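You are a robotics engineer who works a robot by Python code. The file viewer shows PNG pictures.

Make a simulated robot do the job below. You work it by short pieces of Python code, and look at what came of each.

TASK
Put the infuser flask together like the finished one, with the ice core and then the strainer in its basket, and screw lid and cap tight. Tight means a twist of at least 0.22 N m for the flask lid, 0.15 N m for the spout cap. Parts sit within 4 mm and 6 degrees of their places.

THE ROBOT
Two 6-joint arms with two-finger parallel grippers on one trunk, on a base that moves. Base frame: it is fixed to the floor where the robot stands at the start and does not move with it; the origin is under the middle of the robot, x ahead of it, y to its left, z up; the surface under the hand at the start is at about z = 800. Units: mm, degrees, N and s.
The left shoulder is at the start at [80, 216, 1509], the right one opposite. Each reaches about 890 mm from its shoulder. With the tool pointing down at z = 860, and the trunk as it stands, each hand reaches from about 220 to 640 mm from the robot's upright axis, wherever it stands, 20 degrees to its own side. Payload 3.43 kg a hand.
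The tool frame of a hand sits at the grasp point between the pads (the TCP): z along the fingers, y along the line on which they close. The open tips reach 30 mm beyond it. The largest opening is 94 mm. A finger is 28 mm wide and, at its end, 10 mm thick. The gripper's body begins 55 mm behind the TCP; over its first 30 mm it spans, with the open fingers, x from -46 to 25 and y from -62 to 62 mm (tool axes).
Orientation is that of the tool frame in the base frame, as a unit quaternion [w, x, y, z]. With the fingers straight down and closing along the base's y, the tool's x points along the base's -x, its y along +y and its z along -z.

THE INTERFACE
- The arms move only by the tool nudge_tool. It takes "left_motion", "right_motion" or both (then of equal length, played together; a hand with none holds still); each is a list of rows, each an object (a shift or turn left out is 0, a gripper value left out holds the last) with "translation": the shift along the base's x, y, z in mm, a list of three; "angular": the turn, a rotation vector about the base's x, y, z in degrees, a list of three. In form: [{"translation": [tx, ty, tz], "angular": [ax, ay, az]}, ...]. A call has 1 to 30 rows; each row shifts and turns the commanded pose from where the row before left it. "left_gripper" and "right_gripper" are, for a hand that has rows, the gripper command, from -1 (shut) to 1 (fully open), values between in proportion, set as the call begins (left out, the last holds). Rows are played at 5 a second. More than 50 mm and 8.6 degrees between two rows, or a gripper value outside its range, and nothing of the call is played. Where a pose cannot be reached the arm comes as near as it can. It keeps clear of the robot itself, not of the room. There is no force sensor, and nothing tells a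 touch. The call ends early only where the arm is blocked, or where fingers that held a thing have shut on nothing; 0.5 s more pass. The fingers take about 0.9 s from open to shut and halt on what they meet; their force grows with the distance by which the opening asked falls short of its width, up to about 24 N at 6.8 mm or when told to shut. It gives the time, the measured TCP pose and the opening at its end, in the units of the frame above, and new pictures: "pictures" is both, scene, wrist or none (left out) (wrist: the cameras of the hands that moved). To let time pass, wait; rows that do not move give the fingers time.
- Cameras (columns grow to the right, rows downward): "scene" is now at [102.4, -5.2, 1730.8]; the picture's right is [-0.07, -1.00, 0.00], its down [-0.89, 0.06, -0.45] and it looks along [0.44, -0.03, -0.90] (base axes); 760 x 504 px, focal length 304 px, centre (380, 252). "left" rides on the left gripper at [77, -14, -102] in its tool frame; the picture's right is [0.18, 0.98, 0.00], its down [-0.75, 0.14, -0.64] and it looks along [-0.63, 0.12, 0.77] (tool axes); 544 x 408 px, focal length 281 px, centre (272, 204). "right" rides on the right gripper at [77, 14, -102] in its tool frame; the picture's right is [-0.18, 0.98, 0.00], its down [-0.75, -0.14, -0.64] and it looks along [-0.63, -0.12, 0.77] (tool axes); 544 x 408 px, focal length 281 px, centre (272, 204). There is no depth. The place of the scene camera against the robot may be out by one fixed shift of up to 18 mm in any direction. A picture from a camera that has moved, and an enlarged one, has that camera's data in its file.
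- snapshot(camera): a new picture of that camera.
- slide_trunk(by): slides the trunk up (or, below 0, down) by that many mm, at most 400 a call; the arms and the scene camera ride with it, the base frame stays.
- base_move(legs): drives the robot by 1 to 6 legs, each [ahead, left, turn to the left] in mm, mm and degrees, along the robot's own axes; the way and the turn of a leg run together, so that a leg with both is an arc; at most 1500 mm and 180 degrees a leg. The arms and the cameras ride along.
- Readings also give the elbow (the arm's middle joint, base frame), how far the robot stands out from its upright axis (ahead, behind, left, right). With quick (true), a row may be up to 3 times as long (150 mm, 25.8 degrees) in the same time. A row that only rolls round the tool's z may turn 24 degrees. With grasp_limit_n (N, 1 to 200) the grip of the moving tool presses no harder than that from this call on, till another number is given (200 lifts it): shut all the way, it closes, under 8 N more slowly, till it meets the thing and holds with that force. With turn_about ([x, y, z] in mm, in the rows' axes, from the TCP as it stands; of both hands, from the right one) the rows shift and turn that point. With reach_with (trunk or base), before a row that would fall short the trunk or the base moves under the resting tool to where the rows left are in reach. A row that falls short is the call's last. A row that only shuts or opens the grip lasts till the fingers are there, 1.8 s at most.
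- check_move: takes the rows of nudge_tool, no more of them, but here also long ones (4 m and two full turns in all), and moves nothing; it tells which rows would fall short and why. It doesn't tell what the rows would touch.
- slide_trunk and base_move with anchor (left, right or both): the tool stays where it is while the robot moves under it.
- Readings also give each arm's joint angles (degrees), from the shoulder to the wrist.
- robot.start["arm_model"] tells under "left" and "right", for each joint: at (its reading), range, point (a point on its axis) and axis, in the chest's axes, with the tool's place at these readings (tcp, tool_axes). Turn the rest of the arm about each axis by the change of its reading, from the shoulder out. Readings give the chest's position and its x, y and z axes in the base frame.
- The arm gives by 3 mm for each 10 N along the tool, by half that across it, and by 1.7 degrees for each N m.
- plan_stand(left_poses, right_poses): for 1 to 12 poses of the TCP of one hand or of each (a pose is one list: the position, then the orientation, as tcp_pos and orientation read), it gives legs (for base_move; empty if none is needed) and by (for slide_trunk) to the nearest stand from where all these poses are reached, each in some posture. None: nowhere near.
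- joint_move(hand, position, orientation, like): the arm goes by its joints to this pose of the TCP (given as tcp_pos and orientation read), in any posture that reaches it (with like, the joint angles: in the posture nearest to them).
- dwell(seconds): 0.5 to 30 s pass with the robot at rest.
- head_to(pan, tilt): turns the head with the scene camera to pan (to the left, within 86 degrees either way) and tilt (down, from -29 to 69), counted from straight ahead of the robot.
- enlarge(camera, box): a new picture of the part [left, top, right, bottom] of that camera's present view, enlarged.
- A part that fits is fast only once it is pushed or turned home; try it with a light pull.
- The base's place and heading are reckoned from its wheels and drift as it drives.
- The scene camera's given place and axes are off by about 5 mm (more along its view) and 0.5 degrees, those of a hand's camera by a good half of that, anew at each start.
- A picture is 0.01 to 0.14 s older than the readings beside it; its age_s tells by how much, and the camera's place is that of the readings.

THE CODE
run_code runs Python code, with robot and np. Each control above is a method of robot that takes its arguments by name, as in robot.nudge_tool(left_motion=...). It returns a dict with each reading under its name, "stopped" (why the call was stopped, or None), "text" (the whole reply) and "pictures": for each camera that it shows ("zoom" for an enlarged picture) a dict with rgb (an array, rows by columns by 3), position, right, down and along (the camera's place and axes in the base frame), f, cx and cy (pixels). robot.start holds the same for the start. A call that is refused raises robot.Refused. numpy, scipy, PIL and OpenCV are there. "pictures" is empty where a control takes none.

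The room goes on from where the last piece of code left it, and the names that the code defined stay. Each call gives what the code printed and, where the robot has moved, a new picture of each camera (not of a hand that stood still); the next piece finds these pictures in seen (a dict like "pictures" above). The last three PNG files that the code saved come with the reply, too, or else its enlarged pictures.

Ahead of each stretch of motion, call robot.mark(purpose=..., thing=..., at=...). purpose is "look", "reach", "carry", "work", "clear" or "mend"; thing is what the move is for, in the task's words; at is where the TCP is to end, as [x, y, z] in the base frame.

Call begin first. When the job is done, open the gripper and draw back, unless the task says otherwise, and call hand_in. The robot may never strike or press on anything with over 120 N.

Request:
begin()

```text
The code runs in /workdir/runs/start0.
t: 0.0
left_tcp_pos: [553.3, 340.4, 1069.4]
left_orientation: [0.0, 0.0, 1.0, -0.001]
left_finger_gap: 94.2
left_joint angles: [14.8, 23.9, 0.0, 87.9, 0.0, -111.8, -14.8]
left_elbow: [253.7, 262.4, 1195.0]
right_tcp_pos: [536.9, -197.5, 1068.8]
right_orientation: [0.0, 0.0, 1.0, 0.0]
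right_finger_gap: 94.1
right_joint angles: [-2.4, 18.8, 0.0, 95.8, 0.0, -114.5, 2.4]
right_elbow: [231.3, -208.2, 1178.0]
trunk travel left (down, up): [-840.0, 0.0]
robot x, y, heading: [-4.9, -0.9, -0.2]
stands out: [600.0, 332.0, 402.0, 304.0]
chest position: [0.3, -0.1, 1508.7]
chest axes: [[1.0, 0.0, -0.0003], [0.0, 1.0, 0.0], [0.0003, 0.0, 1.0]]
head pan, tilt: [-4.2, 63.5]
at 0 s; pictures: scene, right, left
```

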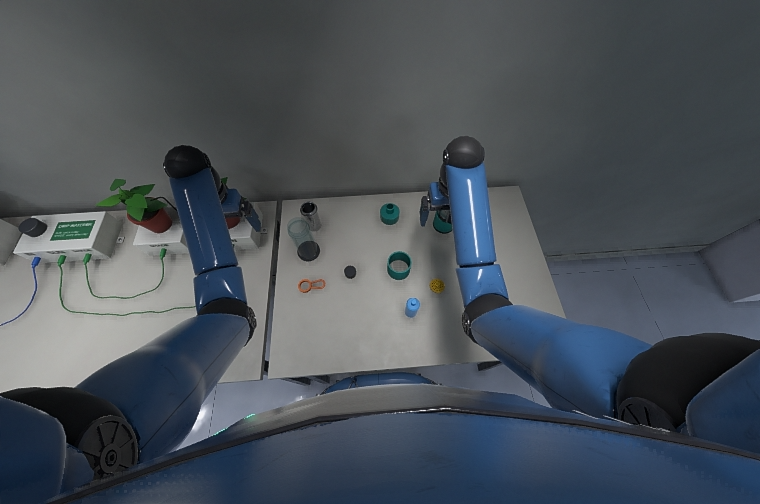

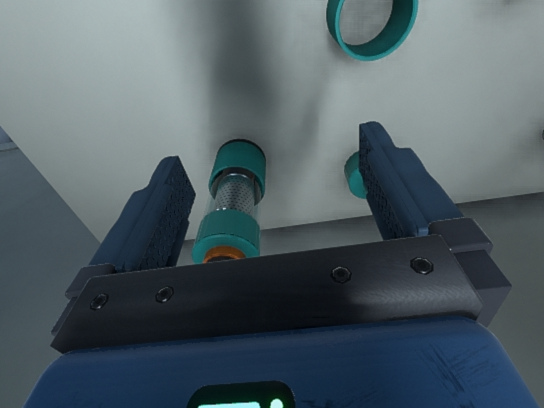

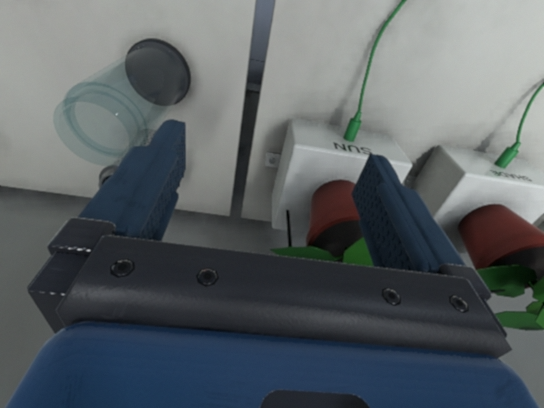

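```python
from PIL import Image
print(robot.start.keys())
print(robot.start["arm_model"])
for k,v in robot.start['pictures'].items():
    print(k,{a:b for a,b in v.items() if a!='rgb'})
r=robot.enlarge(camera='scene',box=[270,180,480,330])
print(r['text'])
r=robot.enlarge(camera='scene',box=[275,190,365,300])
r=robot.enlarge(camera='scene',box=[365,190,465,330])
```

```text
dict_keys(['stopped', 'text', 't', 'left_tcp_pos', 'left_orientation', 'left_finger_gap', 'left_joint angles', 'left_elbow', 'right_tcp_pos', 'right_orientation', 'right_finger_gap', 'right_joint angles', 'right_elbow', 'trunk travel left (down, up)', 'robot x, y, heading', 'stands out', 'chest position', 'chest axes', 'head pan, tilt', 'pictures', 'arm_model'])
{'left': {'at': [14.76, 23.87, 0.0, 87.92, 0.0, -111.79, -14.76], 'range': [[-107.0, 107.0], [-66.0, 124.0], [0.0, 0.0], [2.0, 147.0], [-164.0, 164.0], [-115.0, 115.0], [-172.0, 172.0]], 'point': [[79.6, 215.6, 102.1], [79.6, 215.6, 0.2], [122.2, 226.8, -99.2], [254.2, 261.6, -316.2], [358.8, 289.1, -312.8], [552.6, 340.2, -232.6], [552.7, 340.2, -302.6]], 'axis': [[-0.0003, 0.0, 1.0], [0.2547, -0.967, 0.0], [0.0, 0.0, 0.0], [0.2547, -0.967, 0.0], [-0.8979, -0.2365, -0.3714], [0.2547, -0.967, 0.0], [-0.0002, -0.0001, 1.0]], 'slides': [False, False, False, False, False, False, False], 'tcp': [552.7, 340.2, -437.6], 'tool_axes': [[-1.0, 0.0, -0.0002], [0.0, 1.0, 0.0001], [0.0002, 0.0001, -1.0]]}, 'right': {'at': [-2.42, 18.77, 0.0, 95.78, 0.0, -114.55, 2.42], 'range': [[-107.0, 107.0], [-66.0, 124.0], [0.0, 0.0], [2.0, 147.0], [-164.0, 164.0], [-115.0, 115.0], [-172.0, 172.0]], 'point': [[79.6, -215.7, 102.1], [79.6, -215.7, 0.2], [114.6, -214.2, -102.7], [231.2, -209.3, -331.0], [338.9, -204.7, -322.4], [535.1, -196.4, -232.7], [535.2, -196.4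, -302.7]], 'axis': [[0.0003, 0.0, -1.0], [0.0422, -0.9991, 0.0], [0.0, 0.0, 0.0], [0.0422, -0.9991, 0.0], [0.9087, 0.0384, 0.4157], [0.0422, -0.9991, 0.0], [0.0003, 0.0, -1.0]], 'slides': [False, False, False, False, False, False, False], 'tcp': [535.2, -196.4, -437.7], 'tool_axes': [[-1.0, 0.0, -0.0003], [0.0, 1.0, 0.0], [0.0003, 0.0, -1.0]]}}
scene {'position': array([ 102.4,   -5.2, 1730.8]), 'right': array([-7.240e-02, -9.974e-01,  1.000e-04]), 'down': array([-0.8929,  0.0648, -0.4457]), 'along': array([ 0.4445, -0.0323, -0.8952]), 'f': 304.1, 'cx': 380.0, 'cy': 252.0, 'age_s': 0.028}
right {'position': array([ 458.9, -182.8, 1172.5]), 'right': array([ 1.842e-01,  9.829e-01, -1.000e-04]), 'down': array([ 0.7541, -0.1413,  0.6414]), 'along': array([ 0.6304, -0.1182, -0.7671]), 'f': 281.4, 'cx': 272.0, 'cy': 204.0, 'age_s': 0.028}
left {'position': array([ 474.8,  326.2, 1171.4]), 'right': array([-1.837e-01,  9.830e-01,  5.000e-04]), 'down': array([0.7544, 0.1407, 0.6412]), 'along': array([ 0.6302,  0.1181, -0.7674]), 'f': 281.4, 'cx': 272.0, 'cy': 204.0, 'age_s': 0.039}
3.36 times; it has an f, cx and cy of its own
at 0 s; pictures: 002_zoom.png, 003_zoom.png, 004_zoom.png
```

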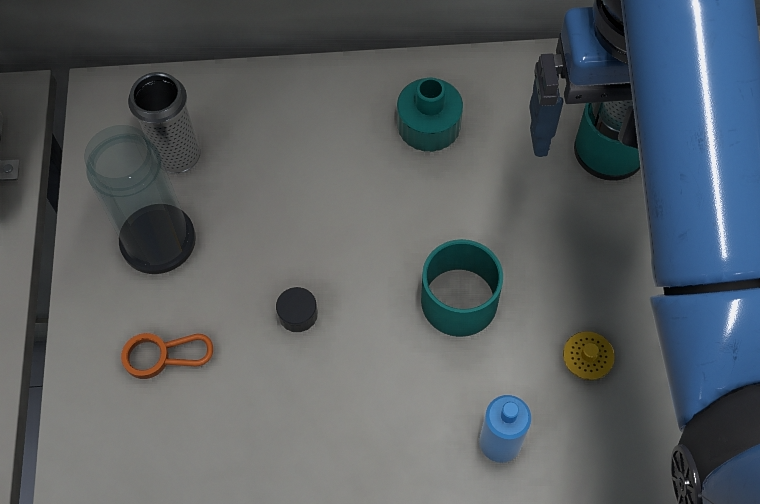

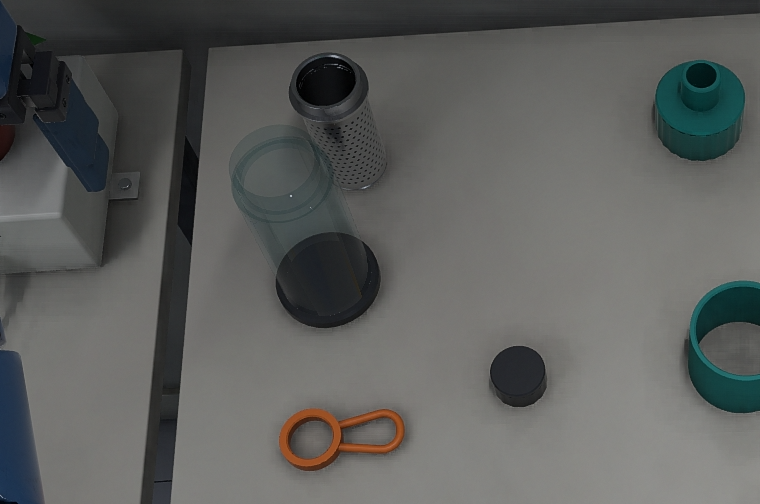

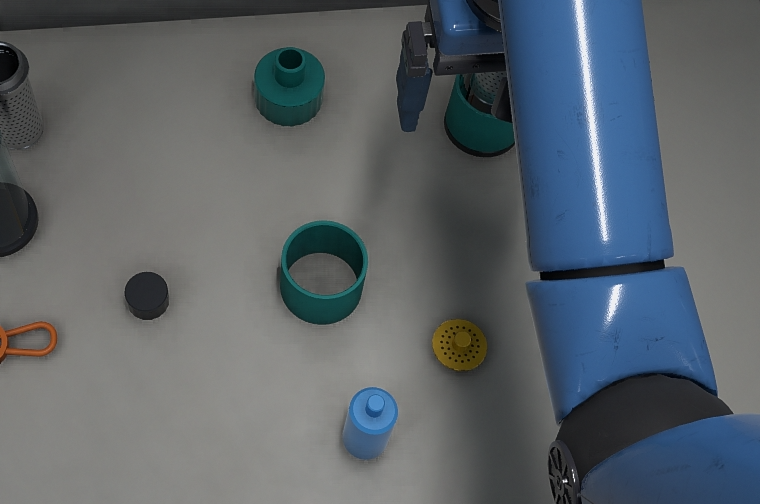

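```python
Z={}
def zoom(cam,box,name=None):
    r=robot.enlarge(camera=cam,box=box)
    p=r['pictures']['zoom']
    if name: Z[name]=p
    return p
p=zoom('right',[150,120,310,280],'r_fin')
print({a:b for a,b in p.items() if a!='rgb'},p['rgb'].shape)
p=zoom('left',[30,20,230,200],'l_body')
p=zoom('right',[290,0,450,120],'r_sleeve')
```

```text
{'position': array([ 458.9, -182.8, 1172.5]), 'right': array([ 1.842e-01,  9.829e-01, -1.000e-04]), 'down': array([ 0.7541, -0.1413,  0.6414]), 'along': array([ 0.6304, -0.1182, -0.7671]), 'f': 717.7, 'cx': 379.1, 'cy': 214.2, 'age_s': 0.028} (408, 544, 3)
at 0 s; pictures: 005_zoom.png, 006_zoom.png, 007_zoom.png
```

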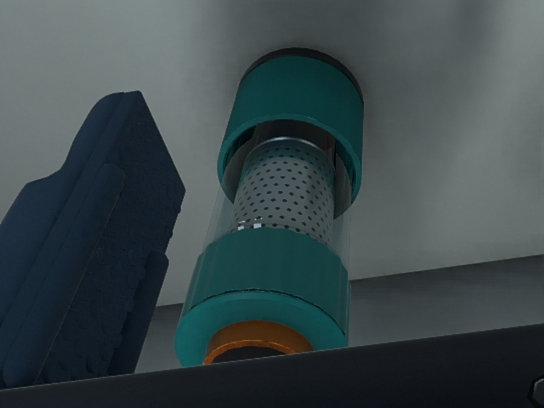

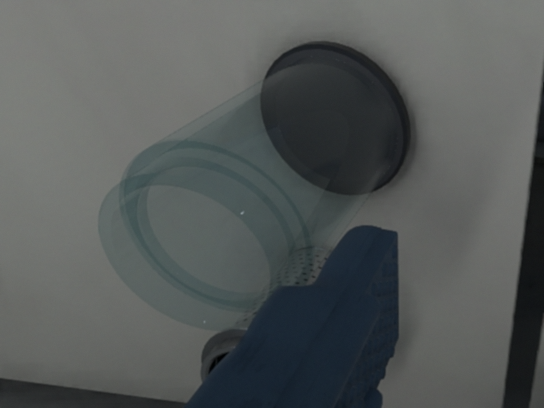

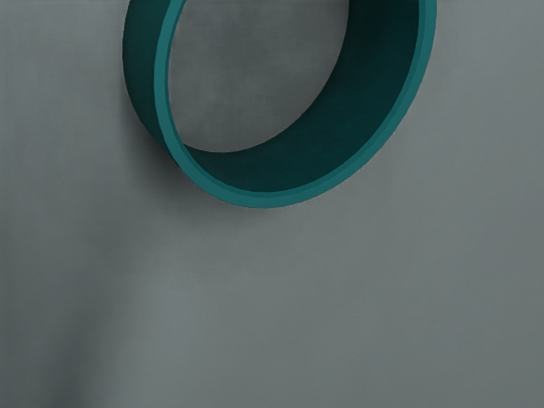

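```python
def zc(cam,u,v,name,k=6):
    W,H=(760,504) if cam=='scene' else (544,408)
    w,h=W/k/2,H/k/2
    u=min(max(u,w),W-w); v=min(max(v,h),H-h)
    return zoom(cam,[u-w,v-h,u+w,v+h],name)
zc('scene',310,232,'s_body')
zc('scene',335,280,'s_loop')
zc('scene',415,285,'s_sleeve')
```

```text
at 0 s; pictures: 008_zoom.png, 009_zoom.png, 010_zoom.png
```

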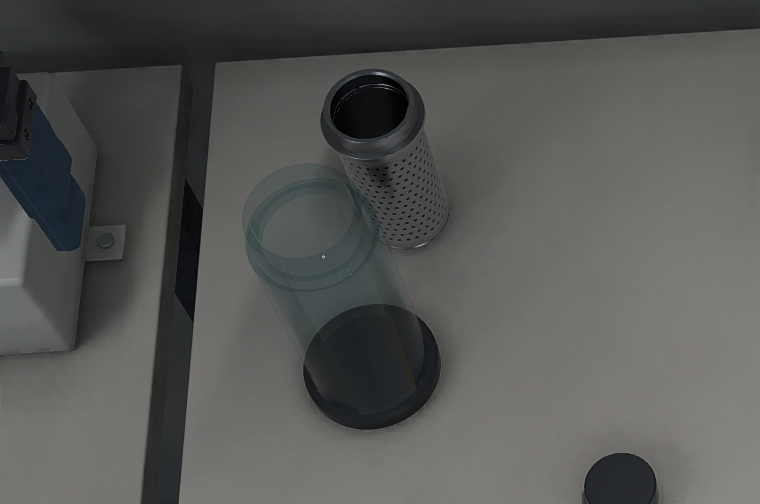

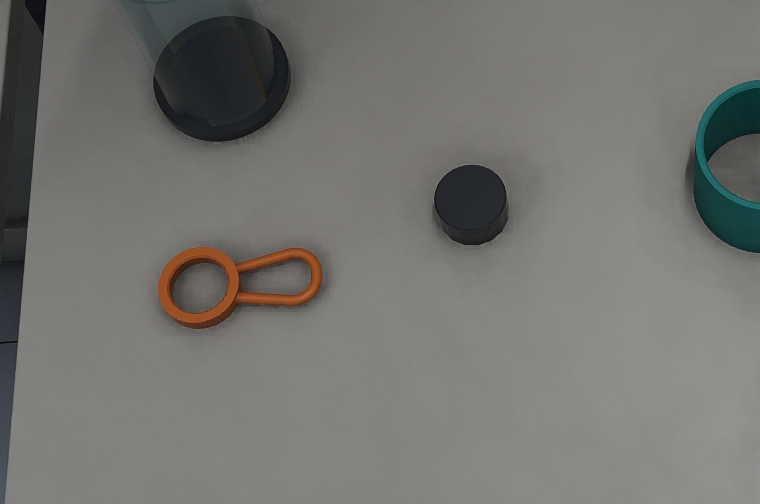

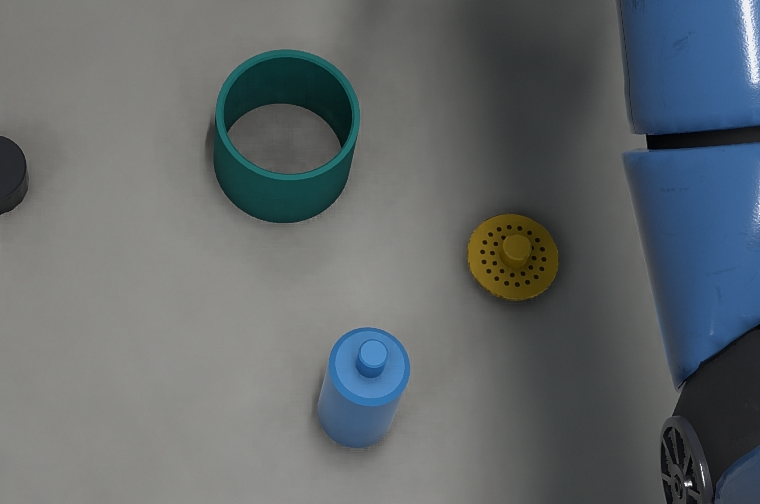

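```python
zc('scene',415,220,'s_lid')
zc('right',235,235,'r_fintop',k=4)
zc('left',100,120,'l_bodytop',k=3.5)
```

```text
at 0 s; pictures: 011_zoom.png, 012_zoom.png, 013_zoom.png
```

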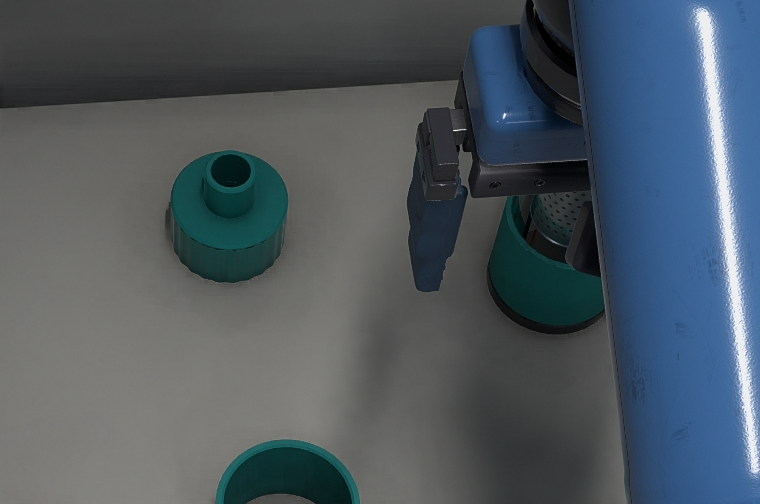

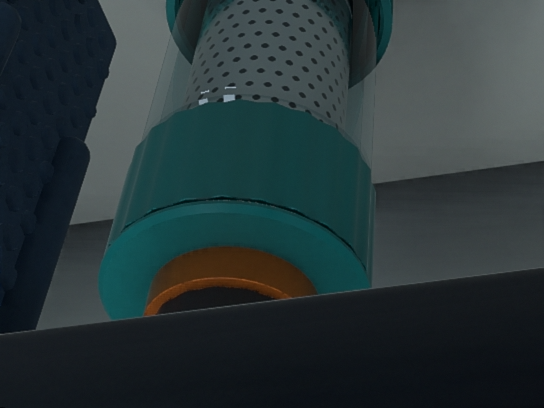

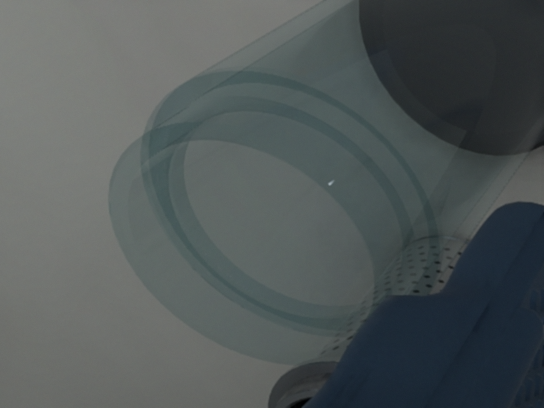

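```python
import cv2
from scipy.optimize import least_squares, minimize
from scipy.spatial.transform import Rotation as Rot
from scipy import ndimage as ndi
def proj(c,P):
    d=np.atleast_2d(np.array(P,float))-c['position']
    z=d@c['along']
    return np.stack([c['cx']+c['f']*(d@c['right'])/z, c['cy']+c['f']*(d@c['down'])/z],-1)
def ray(c,u,v):
    d=c['along']+c['right']*(u-c['cx'])/c['f']+c['down']*(v-c['cy'])/c['f']
    return d/np.linalg.norm(d)
def onz(c,u,v,z):
    d=ray(c,u,v); return c['position']+d*(z-c['position'][2])/d[2]
def tri(obs):
    A=np.zeros((3,3));b=np.zeros(3)
    for c,u,v in obs:
        d=ray(c,u,v);M=np.eye(3)-np.outer(d,d);A+=M;b+=M@c['position']
    P=np.linalg.solve(A,b)
    return P,[np.linalg.norm(np.cross(P-c['position'],ray(c,u,v))) for c,u,v in obs]
def circ2(P):
    P=np.array(P)[:,:2]
    A=np.c_[2*P,np.ones(len(P))];s=np.linalg.lstsq(A,(P**2).sum(1),rcond=None)[0]
    r=np.sqrt(s[2]+s[0]**2+s[1]**2)
    return s[0],s[1],r,np.std(np.linalg.norm(P-s[:2],axis=1))
def circ_on(c,pts,z): return np.round(circ2([onz(c,u,v,z) for u,v in pts]),1)
def show(c,name,box=None,k=2,gain=None,circles=(),pts=(),grid=0):
    im=c['rgb'].astype(float)
    H,W=im.shape[:2]
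    if box is None: box=[0,0,W,H]
    x0,y0,x1,y1=box
    im=im[y0:y1,x0:x1]
    if gain is None:
        lo,hi=np.percentile(im,[0.3,99.7]); im=(im-lo)/(hi-lo)*255
    else: im=im*gain
    im=np.clip(im,0,255).astype(np.uint8)
    im=cv2.resize(im,None,fx=k,fy=k,interpolation=cv2.INTER_CUBIC)
    T=lambda q:(np.atleast_2d(q)-[x0,y0])*k-0.5
    cols=[(255,0,0),(255,255,0),(255,0,255),(0,255,0),(0,128,255),(255,128,0),(255,255,255)]
    for i,(x,y,z,r) in enumerate(circles):
        a=np.linspace(0,2*np.pi,90)
        q=T(proj(c,np.c_[x+r*np.cos(a),y+r*np.sin(a),np.full_like(a,z)]))
        for u,v in q:
            if abs(u)<1e4 and abs(v)<1e4: cv2.circle(im,(int(round(u)),int(round(v))),1,cols[i%7],-1)
    for i,P in enumerate(pts):
        u,v=T(proj(c,P) if len(P)==3 else np.array(P))[0]
        cv2.drawMarker(im,(int(round(u)),int(round(v))),cols[i%7],cv2.MARKER_CROSS,9,1)
    if grid:
        for x in range((x0//grid+1)*grid,x1,grid):
            cv2.line(im,(int((x-x0)*k),0),(int((x-x0)*k),8),(255,255,0),1);cv2.putText(im,str(x),(int((x-x0)*k)-10,20),0,0.35,(255,255,0))
        for y in range((y0//grid+1)*grid,y1,grid):
            cv2.line(im,(0,int((y-y0)*k)),(8,int((y-y0)*k)),(255,255,0),1);cv2.putText(im,str(y),(10,int((y-y0)*k)+4),0,0.35,(255,255,0))
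    Image.fromarray(im).save(name+'.png')
S0=robot.start['pictures']
for z in (790,800,810):
  print(z)
  print('body base s',circ_on(Z['s_body'],[(304,372),(370,429),(440,362),(325,413),(420,405)],z))
  print('body base l',circ_on(Z['l_body'],[(322,40),(412,130),(290,51),(375,61),(400,170)],z))
  print('sleeve bottom in s',circ_on(Z['s_sleeve'],[(283,103),(228,133),(340,142),(250,112),(320,116)],z))
  print('sleeve bottom out s',circ_on(Z['s_sleeve'],[(283,223),(214,166),(352,170),(240,209),(330,205)],z))
  print('sleeve bottom in r',circ_on(Z['r_sleeve'],[(185,145),(220,153),(290,126),(335,65),(349,5)],z))
  print('fin base s',circ_on(Z['s_lid'],[(488,275),(555,334),(603,319),(510,317)],z))
  print('fin base r',circ_on(Z['r_fin'],[(295,47),(243,76),(361,92),(265,54),(335,60)],z))
  print('lid base s',circ_on(Z['s_lid'],[(174,245),(230,282),(285,238),(195,271),(266,270)],z))
  print('basket base s',circ_on(Z['s_body'],[(449,208),(405,249),(436,236),(385,246)],z))
  print('cap base s',circ_on(Z['s_loop'],[(436,215),(472,245),(509,212),(448,236),(497,236)],z))
  print('loop base s',circ_on(Z['s_loop'],[(162,303),(197,328),(225,318),(176,322)],z))
  print('ice base s',circ_on(Z['s_sleeve'],[(318,410),(355,447),(388,430),(330,436)],z))
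  print('strainer s',circ_on(Z['s_sleeve'],[(468,256),(513,301),(559,259),(511,213)],z))
```

```text
790
body base s [590.8 206.6  38.8   0.6]
body base l [6.005e+02 2.059e+02 3.890e+01 1.000e-01]
sleeve bottom in s [ 4.998e+02 -9.740e+01  3.400e+01  2.000e-01]
sleeve bottom out s [ 5.004e+02 -9.730e+01  3.900e+01  4.000e-01]
sleeve bottom in r [512.4 -91.4  34.7   0. ]
fin base s [ 6.646e+02 -2.779e+02  3.940e+01  1.000e-01]
fin base r [ 6.778e+02 -2.734e+02  3.850e+01  3.000e-01]
lid base s [ 7.103e+02 -8.540e+01  3.440e+01  2.000e-01]
basket base s [694.1 189.8  25.8   0. ]
cap base s [4.98e+02 6.49e+01 2.03e+01 2.00e-01]
loop base s [462.3 214.   21.8   0. ]
ice base s [ 354.3 -121.2   19.7    0. ]
strainer s [ 4.328e+02 -2.171e+02  2.510e+01  4.000e-01]
800
body base s [585.6 204.3  38.4   0.6]
body base l [5.972e+02 2.090e+02 3.790e+01 1.000e-01]
sleeve bottom in s [ 4.956e+02 -9.640e+01  3.370e+01  2.000e-01]
sleeve bottom out s [ 4.961e+02 -9.630e+01  3.860e+01  4.000e-01]
sleeve bottom in r [511.  -93.8  33.8   0. ]
fin base s [ 6.586e+02 -2.750e+02  3.900e+01  1.000e-01]
fin base r [ 6.72e+02 -2.71e+02  3.75e+01  3.00e-01]
lid base s [ 7.039e+02 -8.460e+01  3.400e+01  2.000e-01]
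basket base s [687.8 187.7  25.6   0. ]
cap base s [4.938e+02 6.420e+01 2.010e+01 2.000e-01]
loop base s [458.4 211.7  21.6   0. ]
ice base s [ 351.7 -119.9   19.5    0. ]
strainer s [ 4.293e+02 -2.149e+02  2.490e+01  3.000e-01]
810
body base s [580.4 202.1  38.    0.6]
body base l [5.939e+02 2.122e+02 3.690e+01 1.000e-01]
sleeve bottom in s [ 4.913e+02 -9.540e+01  3.330e+01  2.000e-01]
sleeve bottom out s [ 4.919e+02 -9.530e+01  3.810e+01  4.000e-01]
sleeve bottom in r [509.6 -96.2  32.8   0. ]
fin base s [ 6.527e+02 -2.721e+02  3.850e+01  1.000e-01]
fin base r [ 6.663e+02 -2.687e+02  3.650e+01  3.000e-01]
lid base s [ 6.974e+02 -8.370e+01  3.370e+01  2.000e-01]
basket base s [681.5 185.6  25.3   0. ]
cap base s [4.896e+02 6.340e+01 1.990e+01 2.000e-01]
loop base s [454.6 209.3  21.4   0. ]
ice base s [ 349.  -118.7   19.3    0. ]
strainer s [ 4.258e+02 -2.126e+02  2.460e+01  3.000e-01]
at 0 s; pictures: none, as the robot has not moved
```

```python
p=zoom('scene',[190,330,570,450],'s_base')
show(p,'a',k=1.5,gain=1.6)
c=S0['scene']
for uv in [(268,378),(380,371),(490,362),(281,201),(519,186)]:
    print(uv,onz(c,*uv,800))
p=zoom('scene',[300,340,460,420],'s_base2')
show(p,'b',k=1.5,gain=1.8)
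```

```text
(268, 378) [189.62955422 306.72361868 800.        ]
(380, 371) [185.15089488 -11.24156922 800.        ]
(490, 362) [ 186.39591958 -330.89950262  800.        ]
(281, 201) [803.28225836 314.18976275 800.        ]
(519, 186) [ 807.93751846 -590.73642235  800.        ]
at 0 s; pictures: a.png, b.png
```

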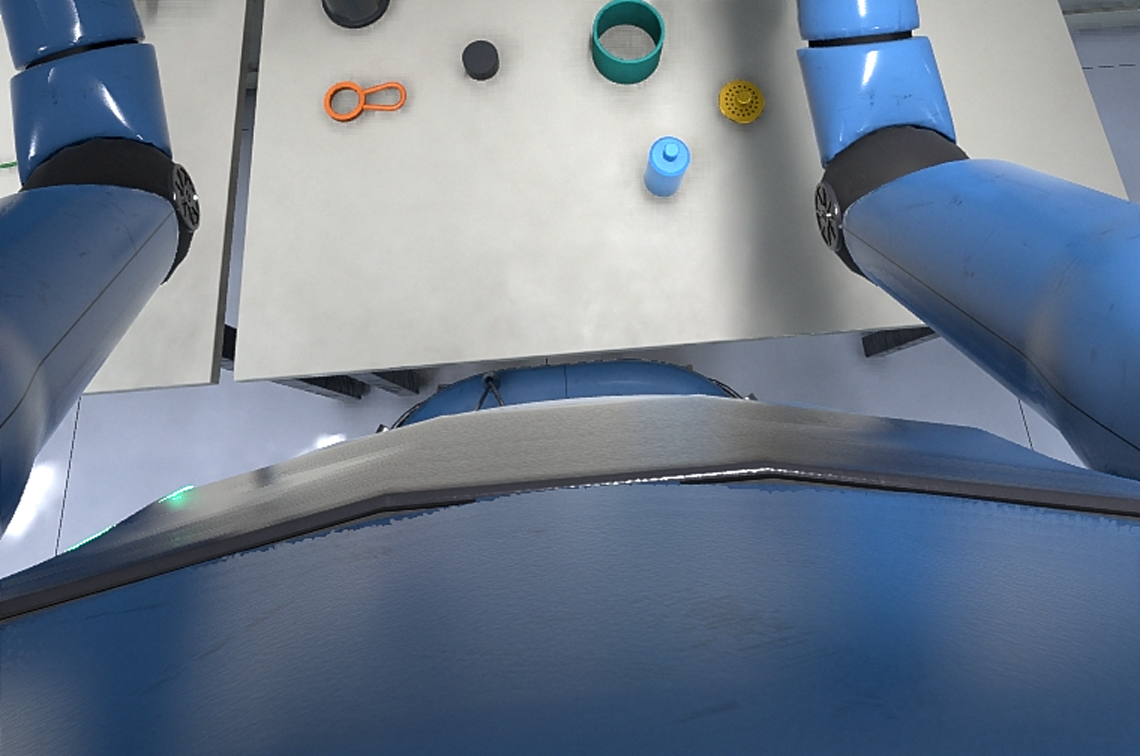

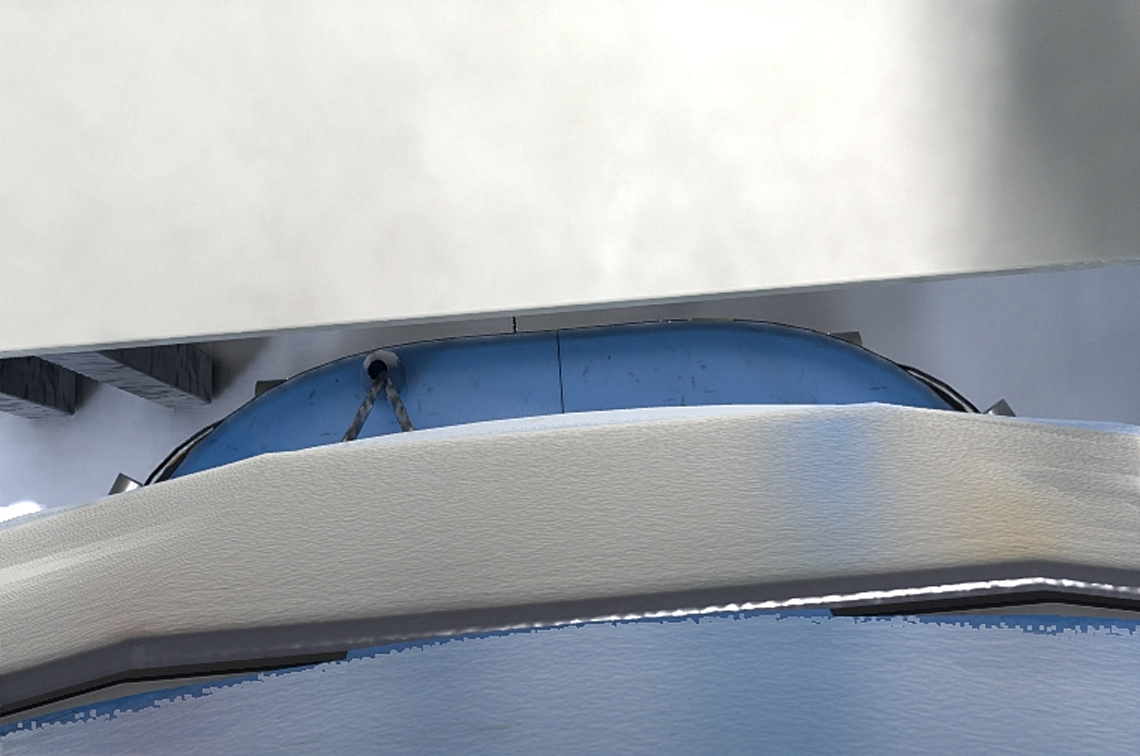

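```python
off=np.array([13,4,-3.])
p=Z['s_base2']
for uv in [(213,400),(213,345),(170,407),(76,412),(76,372)]:
    print('leg',uv,np.round(onz(p,uv[0]/1.5,uv[1]/1.5,3)+off))
print('legR',np.round(onz(Z['s_base'],866/1.5,356/1.5,3)+off))
for z in (100,200,300):
  print(z,[np.round(onz(p,uv[0]/1.5,uv[1]/1.5,z)+off)[:2].tolist() for uv in [(120,475),(165,460),(258,382),(380,348),(556,330),(740,320),(858,333),(960,392),(1003,400)]])
AM=robot.start['arm_model']
def fk(side,q):
    m=AM[side]; R=np.eye(3); t=np.zeros(3); pts=[]
    for i in range(7):
        a=np.array(m['axis'][i]); pnt=np.array(m['point'][i])
        pts.append(R@pnt+t)
        if np.linalg.norm(a)<.5: continue
        Ri=Rot.from_rotvec(a/np.linalg.norm(a)*np.radians(q[i]-m['at'][i])).as_matrix()
        t=t+R@(pnt-Ri@pnt); R=R@Ri
    return R@np.array(m['tcp'])+t, R@np.array(m['tool_axes']).T, np.array(pts)
def ik(side,P,Rm,chest=(0,0,1508.7),q0=None,yaw=0):
    m=AM[side]; idx=[0,1,3,4,5,6]
    Rc=Rot.from_euler('z',yaw,degrees=True).as_matrix()
    P=Rc.T@(np.array(P,float)-chest); Rm=Rc.T@Rm
    q0=np.array(m['at'] if q0 is None else q0,float)
    lo=np.array(m['range'])[idx,0];hi=np.array(m['range'])[idx,1]
    def f(x):
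        q=np.zeros(7);q[idx]=x;p,R,_=fk(side,q)
        return np.r_[p-P,300*Rot.from_matrix(R@Rm.T).as_rotvec()]
    s=least_squares(f,np.clip(q0[idx],lo+.01,hi-.01),bounds=(lo,hi))
    q=np.zeros(7);q[idx]=s.x
    return np.round(q,1),round(float(np.linalg.norm(s.fun)),1)
R0=np.diag([-1.,1,-1])
def Rz(a): return Rot.from_euler('z',a,degrees=True).as_matrix()
def Ry(a): return Rot.from_euler('y',a,degrees=True).as_matrix()
def Rx(a): return Rot.from_euler('x',a,degrees=True).as_matrix()
def quat(R):
    q=Rot.from_matrix(R).as_quat(); return [q[3],q[0],q[1],q[2]]
def q2R(q): return Rot.from_quat([q[1],q[2],q[3],q[0]]).as_matrix()
D=[0,0,1,0]
r=robot.plan_stand(left_poses=[[700,192,910]+D,[598,208,1090]+D,[471,215,825]+D],right_poses=[[717,-80,830]+D,[511,-93,845]+D,[598,208,850]+D,[598,208,1050]+D,[365,-116,900]+D])
print(r['text'])
```

```text
leg (213, 400) [229. 253.   0.]
leg (213, 345) [267. 253.   0.]
leg (170, 407) [227. 284.   0.]
leg (76, 412) [228. 353.   0.]
leg (76, 372) [255. 354.   0.]
legR [ 233. -535.    0.]
100 [[180.0, 302.0], [187.0, 271.0], [232.0, 208.0], [248.0, 122.0], [251.0, -1.0], [248.0, -131.0], [233.0, -212.0], [190.0, -278.0], [183.0, -307.0]]
200 [[176.0, 283.0], [183.0, 255.0], [225.0, 195.0], [240.0, 115.0], [242.0, -1.0], [240.0, -123.0], [226.0, -199.0], [186.0, -261.0], [179.0, -288.0]]
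300 [[172.0, 265.0], [178.0, 238.0], [218.0, 182.0], [232.0, 107.0], [234.0, -1.0], [232.0, -115.0], [219.0, -186.0], [181.0, -244.0], [175.0, -269.0]]
legs: None
by: None
at 0 s; pictures: scene
```

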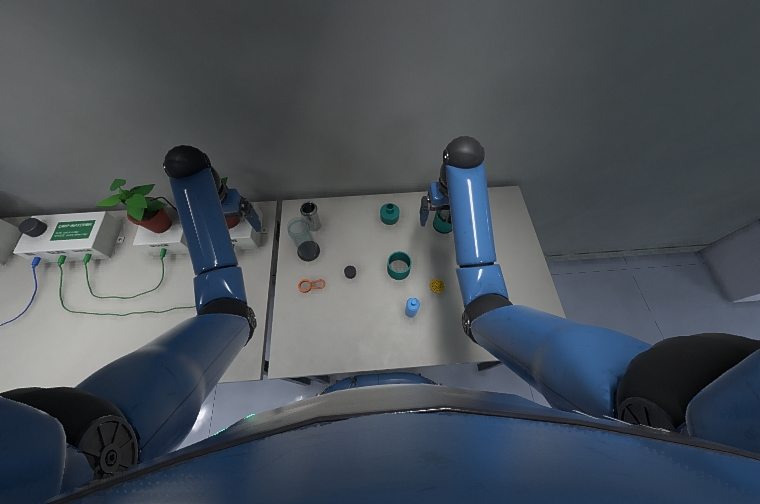

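```python
show(Z['s_body'],'a',box=[220,50,470,440],k=3,grid=20)
show(Z['l_bodytop'],'b',box=[80,20,544,408],k=2.5,grid=20)
show(Z['l_body'],'c',box=[80,20,430,408],k=2.5,grid=20)
```

```text
at 0 s; pictures: a.png, b.png, c.png
```

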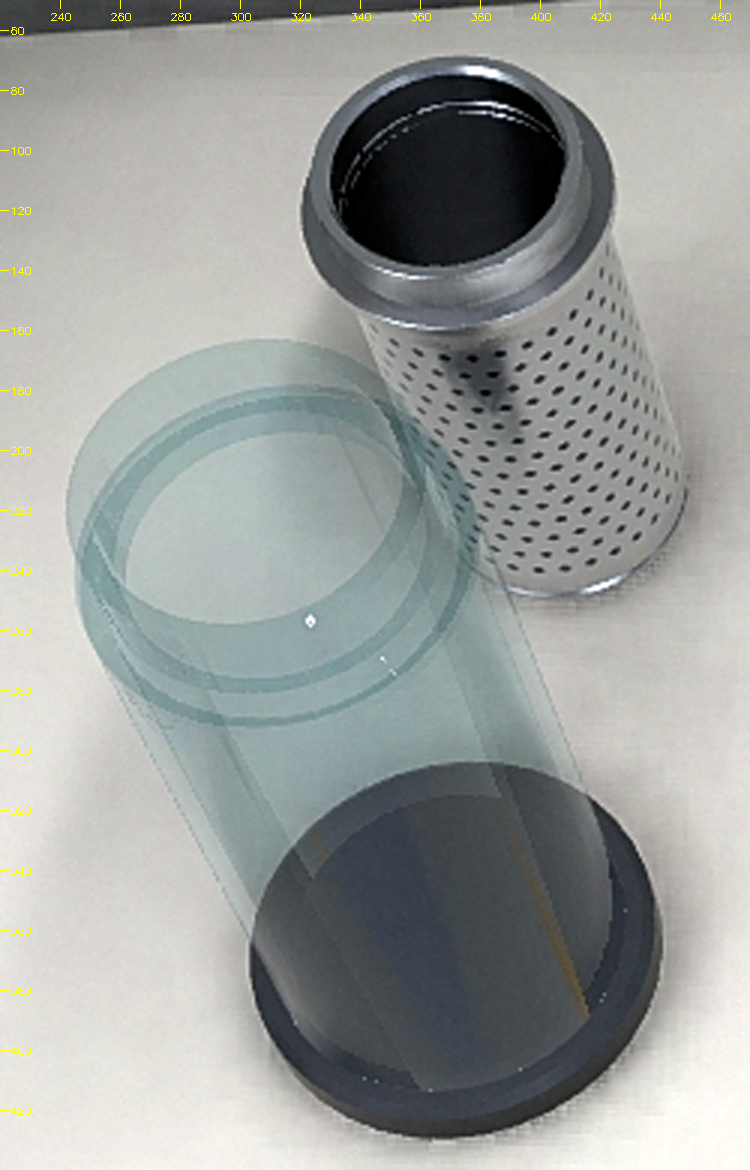

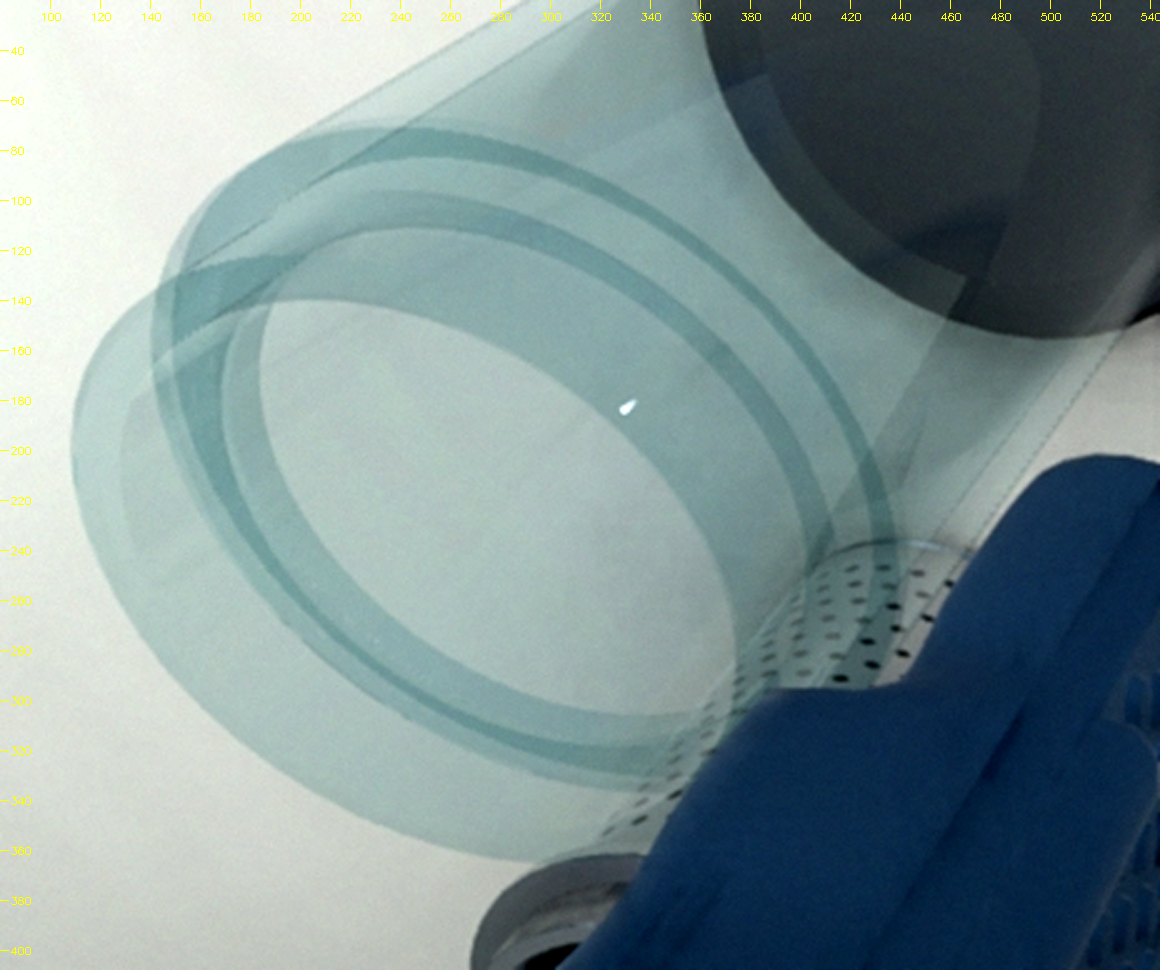

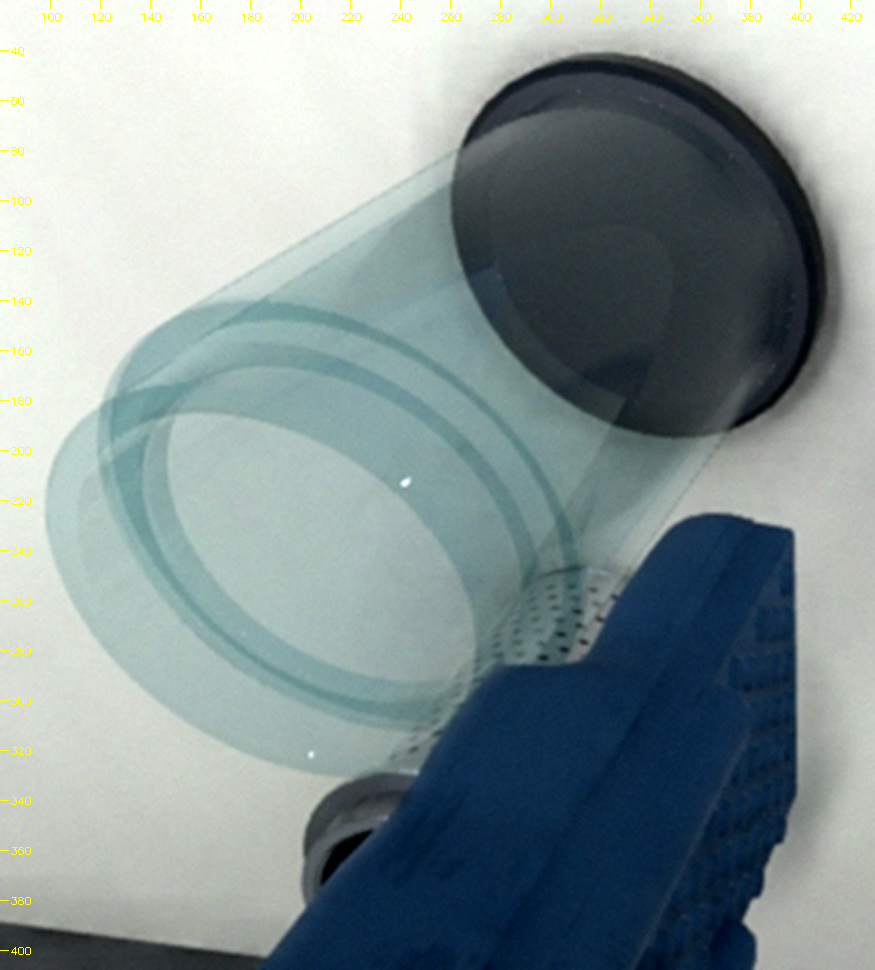

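```python
def px(pts,box,k): return [(box[0]+u/k,box[1]+v/k) for u,v in pts]
def coax(c,pts,xy,z0=900,r0=30):
    def f(p): return [np.linalg.norm(onz(c,u,v,p[0])[:2]-xy)-p[1] for u,v in pts]
    s=least_squares(f,[z0,r0]); return np.round(s.x,1),round(np.std(s.fun),2), circ_on(c,pts,s.x[0])
c=Z['s_body'];b=[220,50];k=3
bb=circ_on(c,px([(448,1137),(330,1102),(280,1050),(560,1108),(635,1030),(660,960)],b,k),800);print(bb)
xy=bb[:2]
print('base top',coax(c,px([(475,762),(330,811),(251,950),(590,797),(655,890),(430,1119),(560,1083),(320,1075)],b,k),xy,808,38))
print('tube bottom',coax(c,px([(440,1091),(520,1070),(590,1010),(612,930),(330,1055),(290,1010)],b,k),xy,808,32))
print('neck top outer',coax(c,px([(270,339),(140,385),(67,505),(350,360),(200,350),(90,440)],b,k),xy,960,28))
print('neck top inner',coax(c,px([(220,625),(130,597),(330,588),(400,500),(100,550)],b,k),xy,960,26))
print('shoulder',coax(c,px([(250,726),(130,690),(78,590),(400,668),(477,540),(300,386),(170,425)],b,k),xy,940,32))
print('ledge in top',coax(c,px([(250,678),(160,650),(350,645),(425,540)],b,k),xy,940,26))
print('ledge in bot',coax(c,px([(300,431),(200,460),(125,560),(390,455)],b,k),xy,940,26))
bk=circ_on(c,px([(555,599),(640,572),(680,525),(688,485),(500,589)],b,k),800);print('basket',bk)
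xy=bk[:2]
print('top outer',coax(c,px([(460,57),(350,98),(313,185),(582,150),(560,92),(430,281),(540,240),(340,245)],b,k),xy,920,25))
print('top inner',coax(c,px([(460,73),(365,108),(331,185),(566,155),(430,266),(525,230),(355,238)],b,k),xy,920,25))
print('flange',coax(c,px([(302,215),(614,185),(440,332),(560,287),(340,293),(590,115)],b,k),xy,920,25))
c=Z['l_body'];b=[80,20];k=2.5
bb=circ_on(c,px([(605,53),(510,84),(720,92),(800,190),(827,285),(810,365)],b,k),797);print(bb)
xy=bb[:2]
print('base top',coax(c,px([(451,200),(500,330),(590,412),(685,437),(808,285),(600,72),(750,140)],b,k),xy,808,38))
c=Z['l_bodytop'];b=[80,20];k=2.5
print('neck top outer',coax(c,px([(110,330),(70,450),(130,625),(260,757),(400,833),(520,861)],b,k),xy,960,28))
print('neck top inner',coax(c,px([(300,299),(450,325),(600,412),(700,530),(736,640),(120,460),(215,317)],b,k),xy,960,26))
print('shoulder',coax(c,px([(400,127),(600,172),(780,305),(890,500),(150,340),(250,585),(450,738),(620,790)],b,k),xy,940,32))
print('ledge in top',coax(c,px([(420,227),(600,278),(750,410),(808,560),(222,400),(290,265)],b,k),xy,940,26))
print('ledge in bot',coax(c,px([(260,370),(320,535),(450,655),(640,715)],b,k),xy,940,26))
show(Z['s_sleeve'],'a',box=[200,35,580,460],k=2.5,grid=20)
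show(Z['s_lid'],'b',box=[150,135,310,295],k=5,grid=20)
show(Z['s_loop'],'c',box=[145,150,525,340],k=3.5,grid=20)
```

```text
[5.837e+02 2.032e+02 3.750e+01 3.000e-01]
base top (array([809. ,  37.7]), np.float64(0.69), array([5.838e+02, 2.026e+02, 3.770e+01, 5.000e-01]))
tube bottom (array([809.8,  31.8]), np.float64(0.85), array([5.822e+02, 2.039e+02, 3.100e+01, 3.000e-01]))
neck top outer (array([970.2,  28.5]), np.float64(0.43), array([5.836e+02, 2.026e+02, 2.870e+01, 3.000e-01]))
neck top inner (array([970.2,  25.1]), np.float64(0.49), array([5.838e+02, 2.031e+02, 2.520e+01, 5.000e-01]))
shoulder (array([950. ,  32.6]), np.float64(0.5), array([5.838e+02, 2.030e+02, 3.260e+01, 5.000e-01]))
ledge in top (array([954.7,  26. ]), np.float64(0.24), array([5.837e+02, 2.031e+02, 2.590e+01, 2.000e-01]))
ledge in bot (array([945. ,  26.8]), np.float64(0.38), array([584. , 202.7,  26.7,   0. ]))
basket [6.859e+02 1.861e+02 2.430e+01 1.000e-01]
top outer (array([912.4,  24.3]), np.float64(0.38), array([6.860e+02, 1.857e+02, 2.430e+01, 2.000e-01]))
top inner (array([912. ,  20.9]), np.float64(0.31), array([6.860e+02, 1.859e+02, 2.090e+01, 3.000e-01]))
flange (array([902.7,  28.4]), np.float64(0.4), array([6.859e+02, 1.858e+02, 2.840e+01, 3.000e-01]))
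[5.997e+02 2.067e+02 3.910e+01 3.000e-01]
base top (array([804.1,  37.4]), np.float64(0.74), array([599.5, 206.5,  37.4,   0.7]))
neck top outer (array([964.6,  29.6]), np.float64(0.14), array([599.8, 206.3,  29.3,   0. ]))
neck top inner (array([964.1,  26. ]), np.float64(0.07), array([5.997e+02, 2.067e+02, 2.600e+01, 1.000e-01]))
shoulder (array([943.6,  33.9]), np.float64(0.23), array([5.996e+02, 2.066e+02, 3.390e+01, 2.000e-01]))
ledge in top (array([947. ,  26.2]), np.float64(0.17), array([5.998e+02, 2.067e+02, 2.630e+01, 2.000e-01]))
ledge in bot (array([940.8,  26.2]), np.float64(0.01), array([599.7, 206.7,  26.2,   0. ]))
at 0 s; pictures: a.png, b.png, c.png
```

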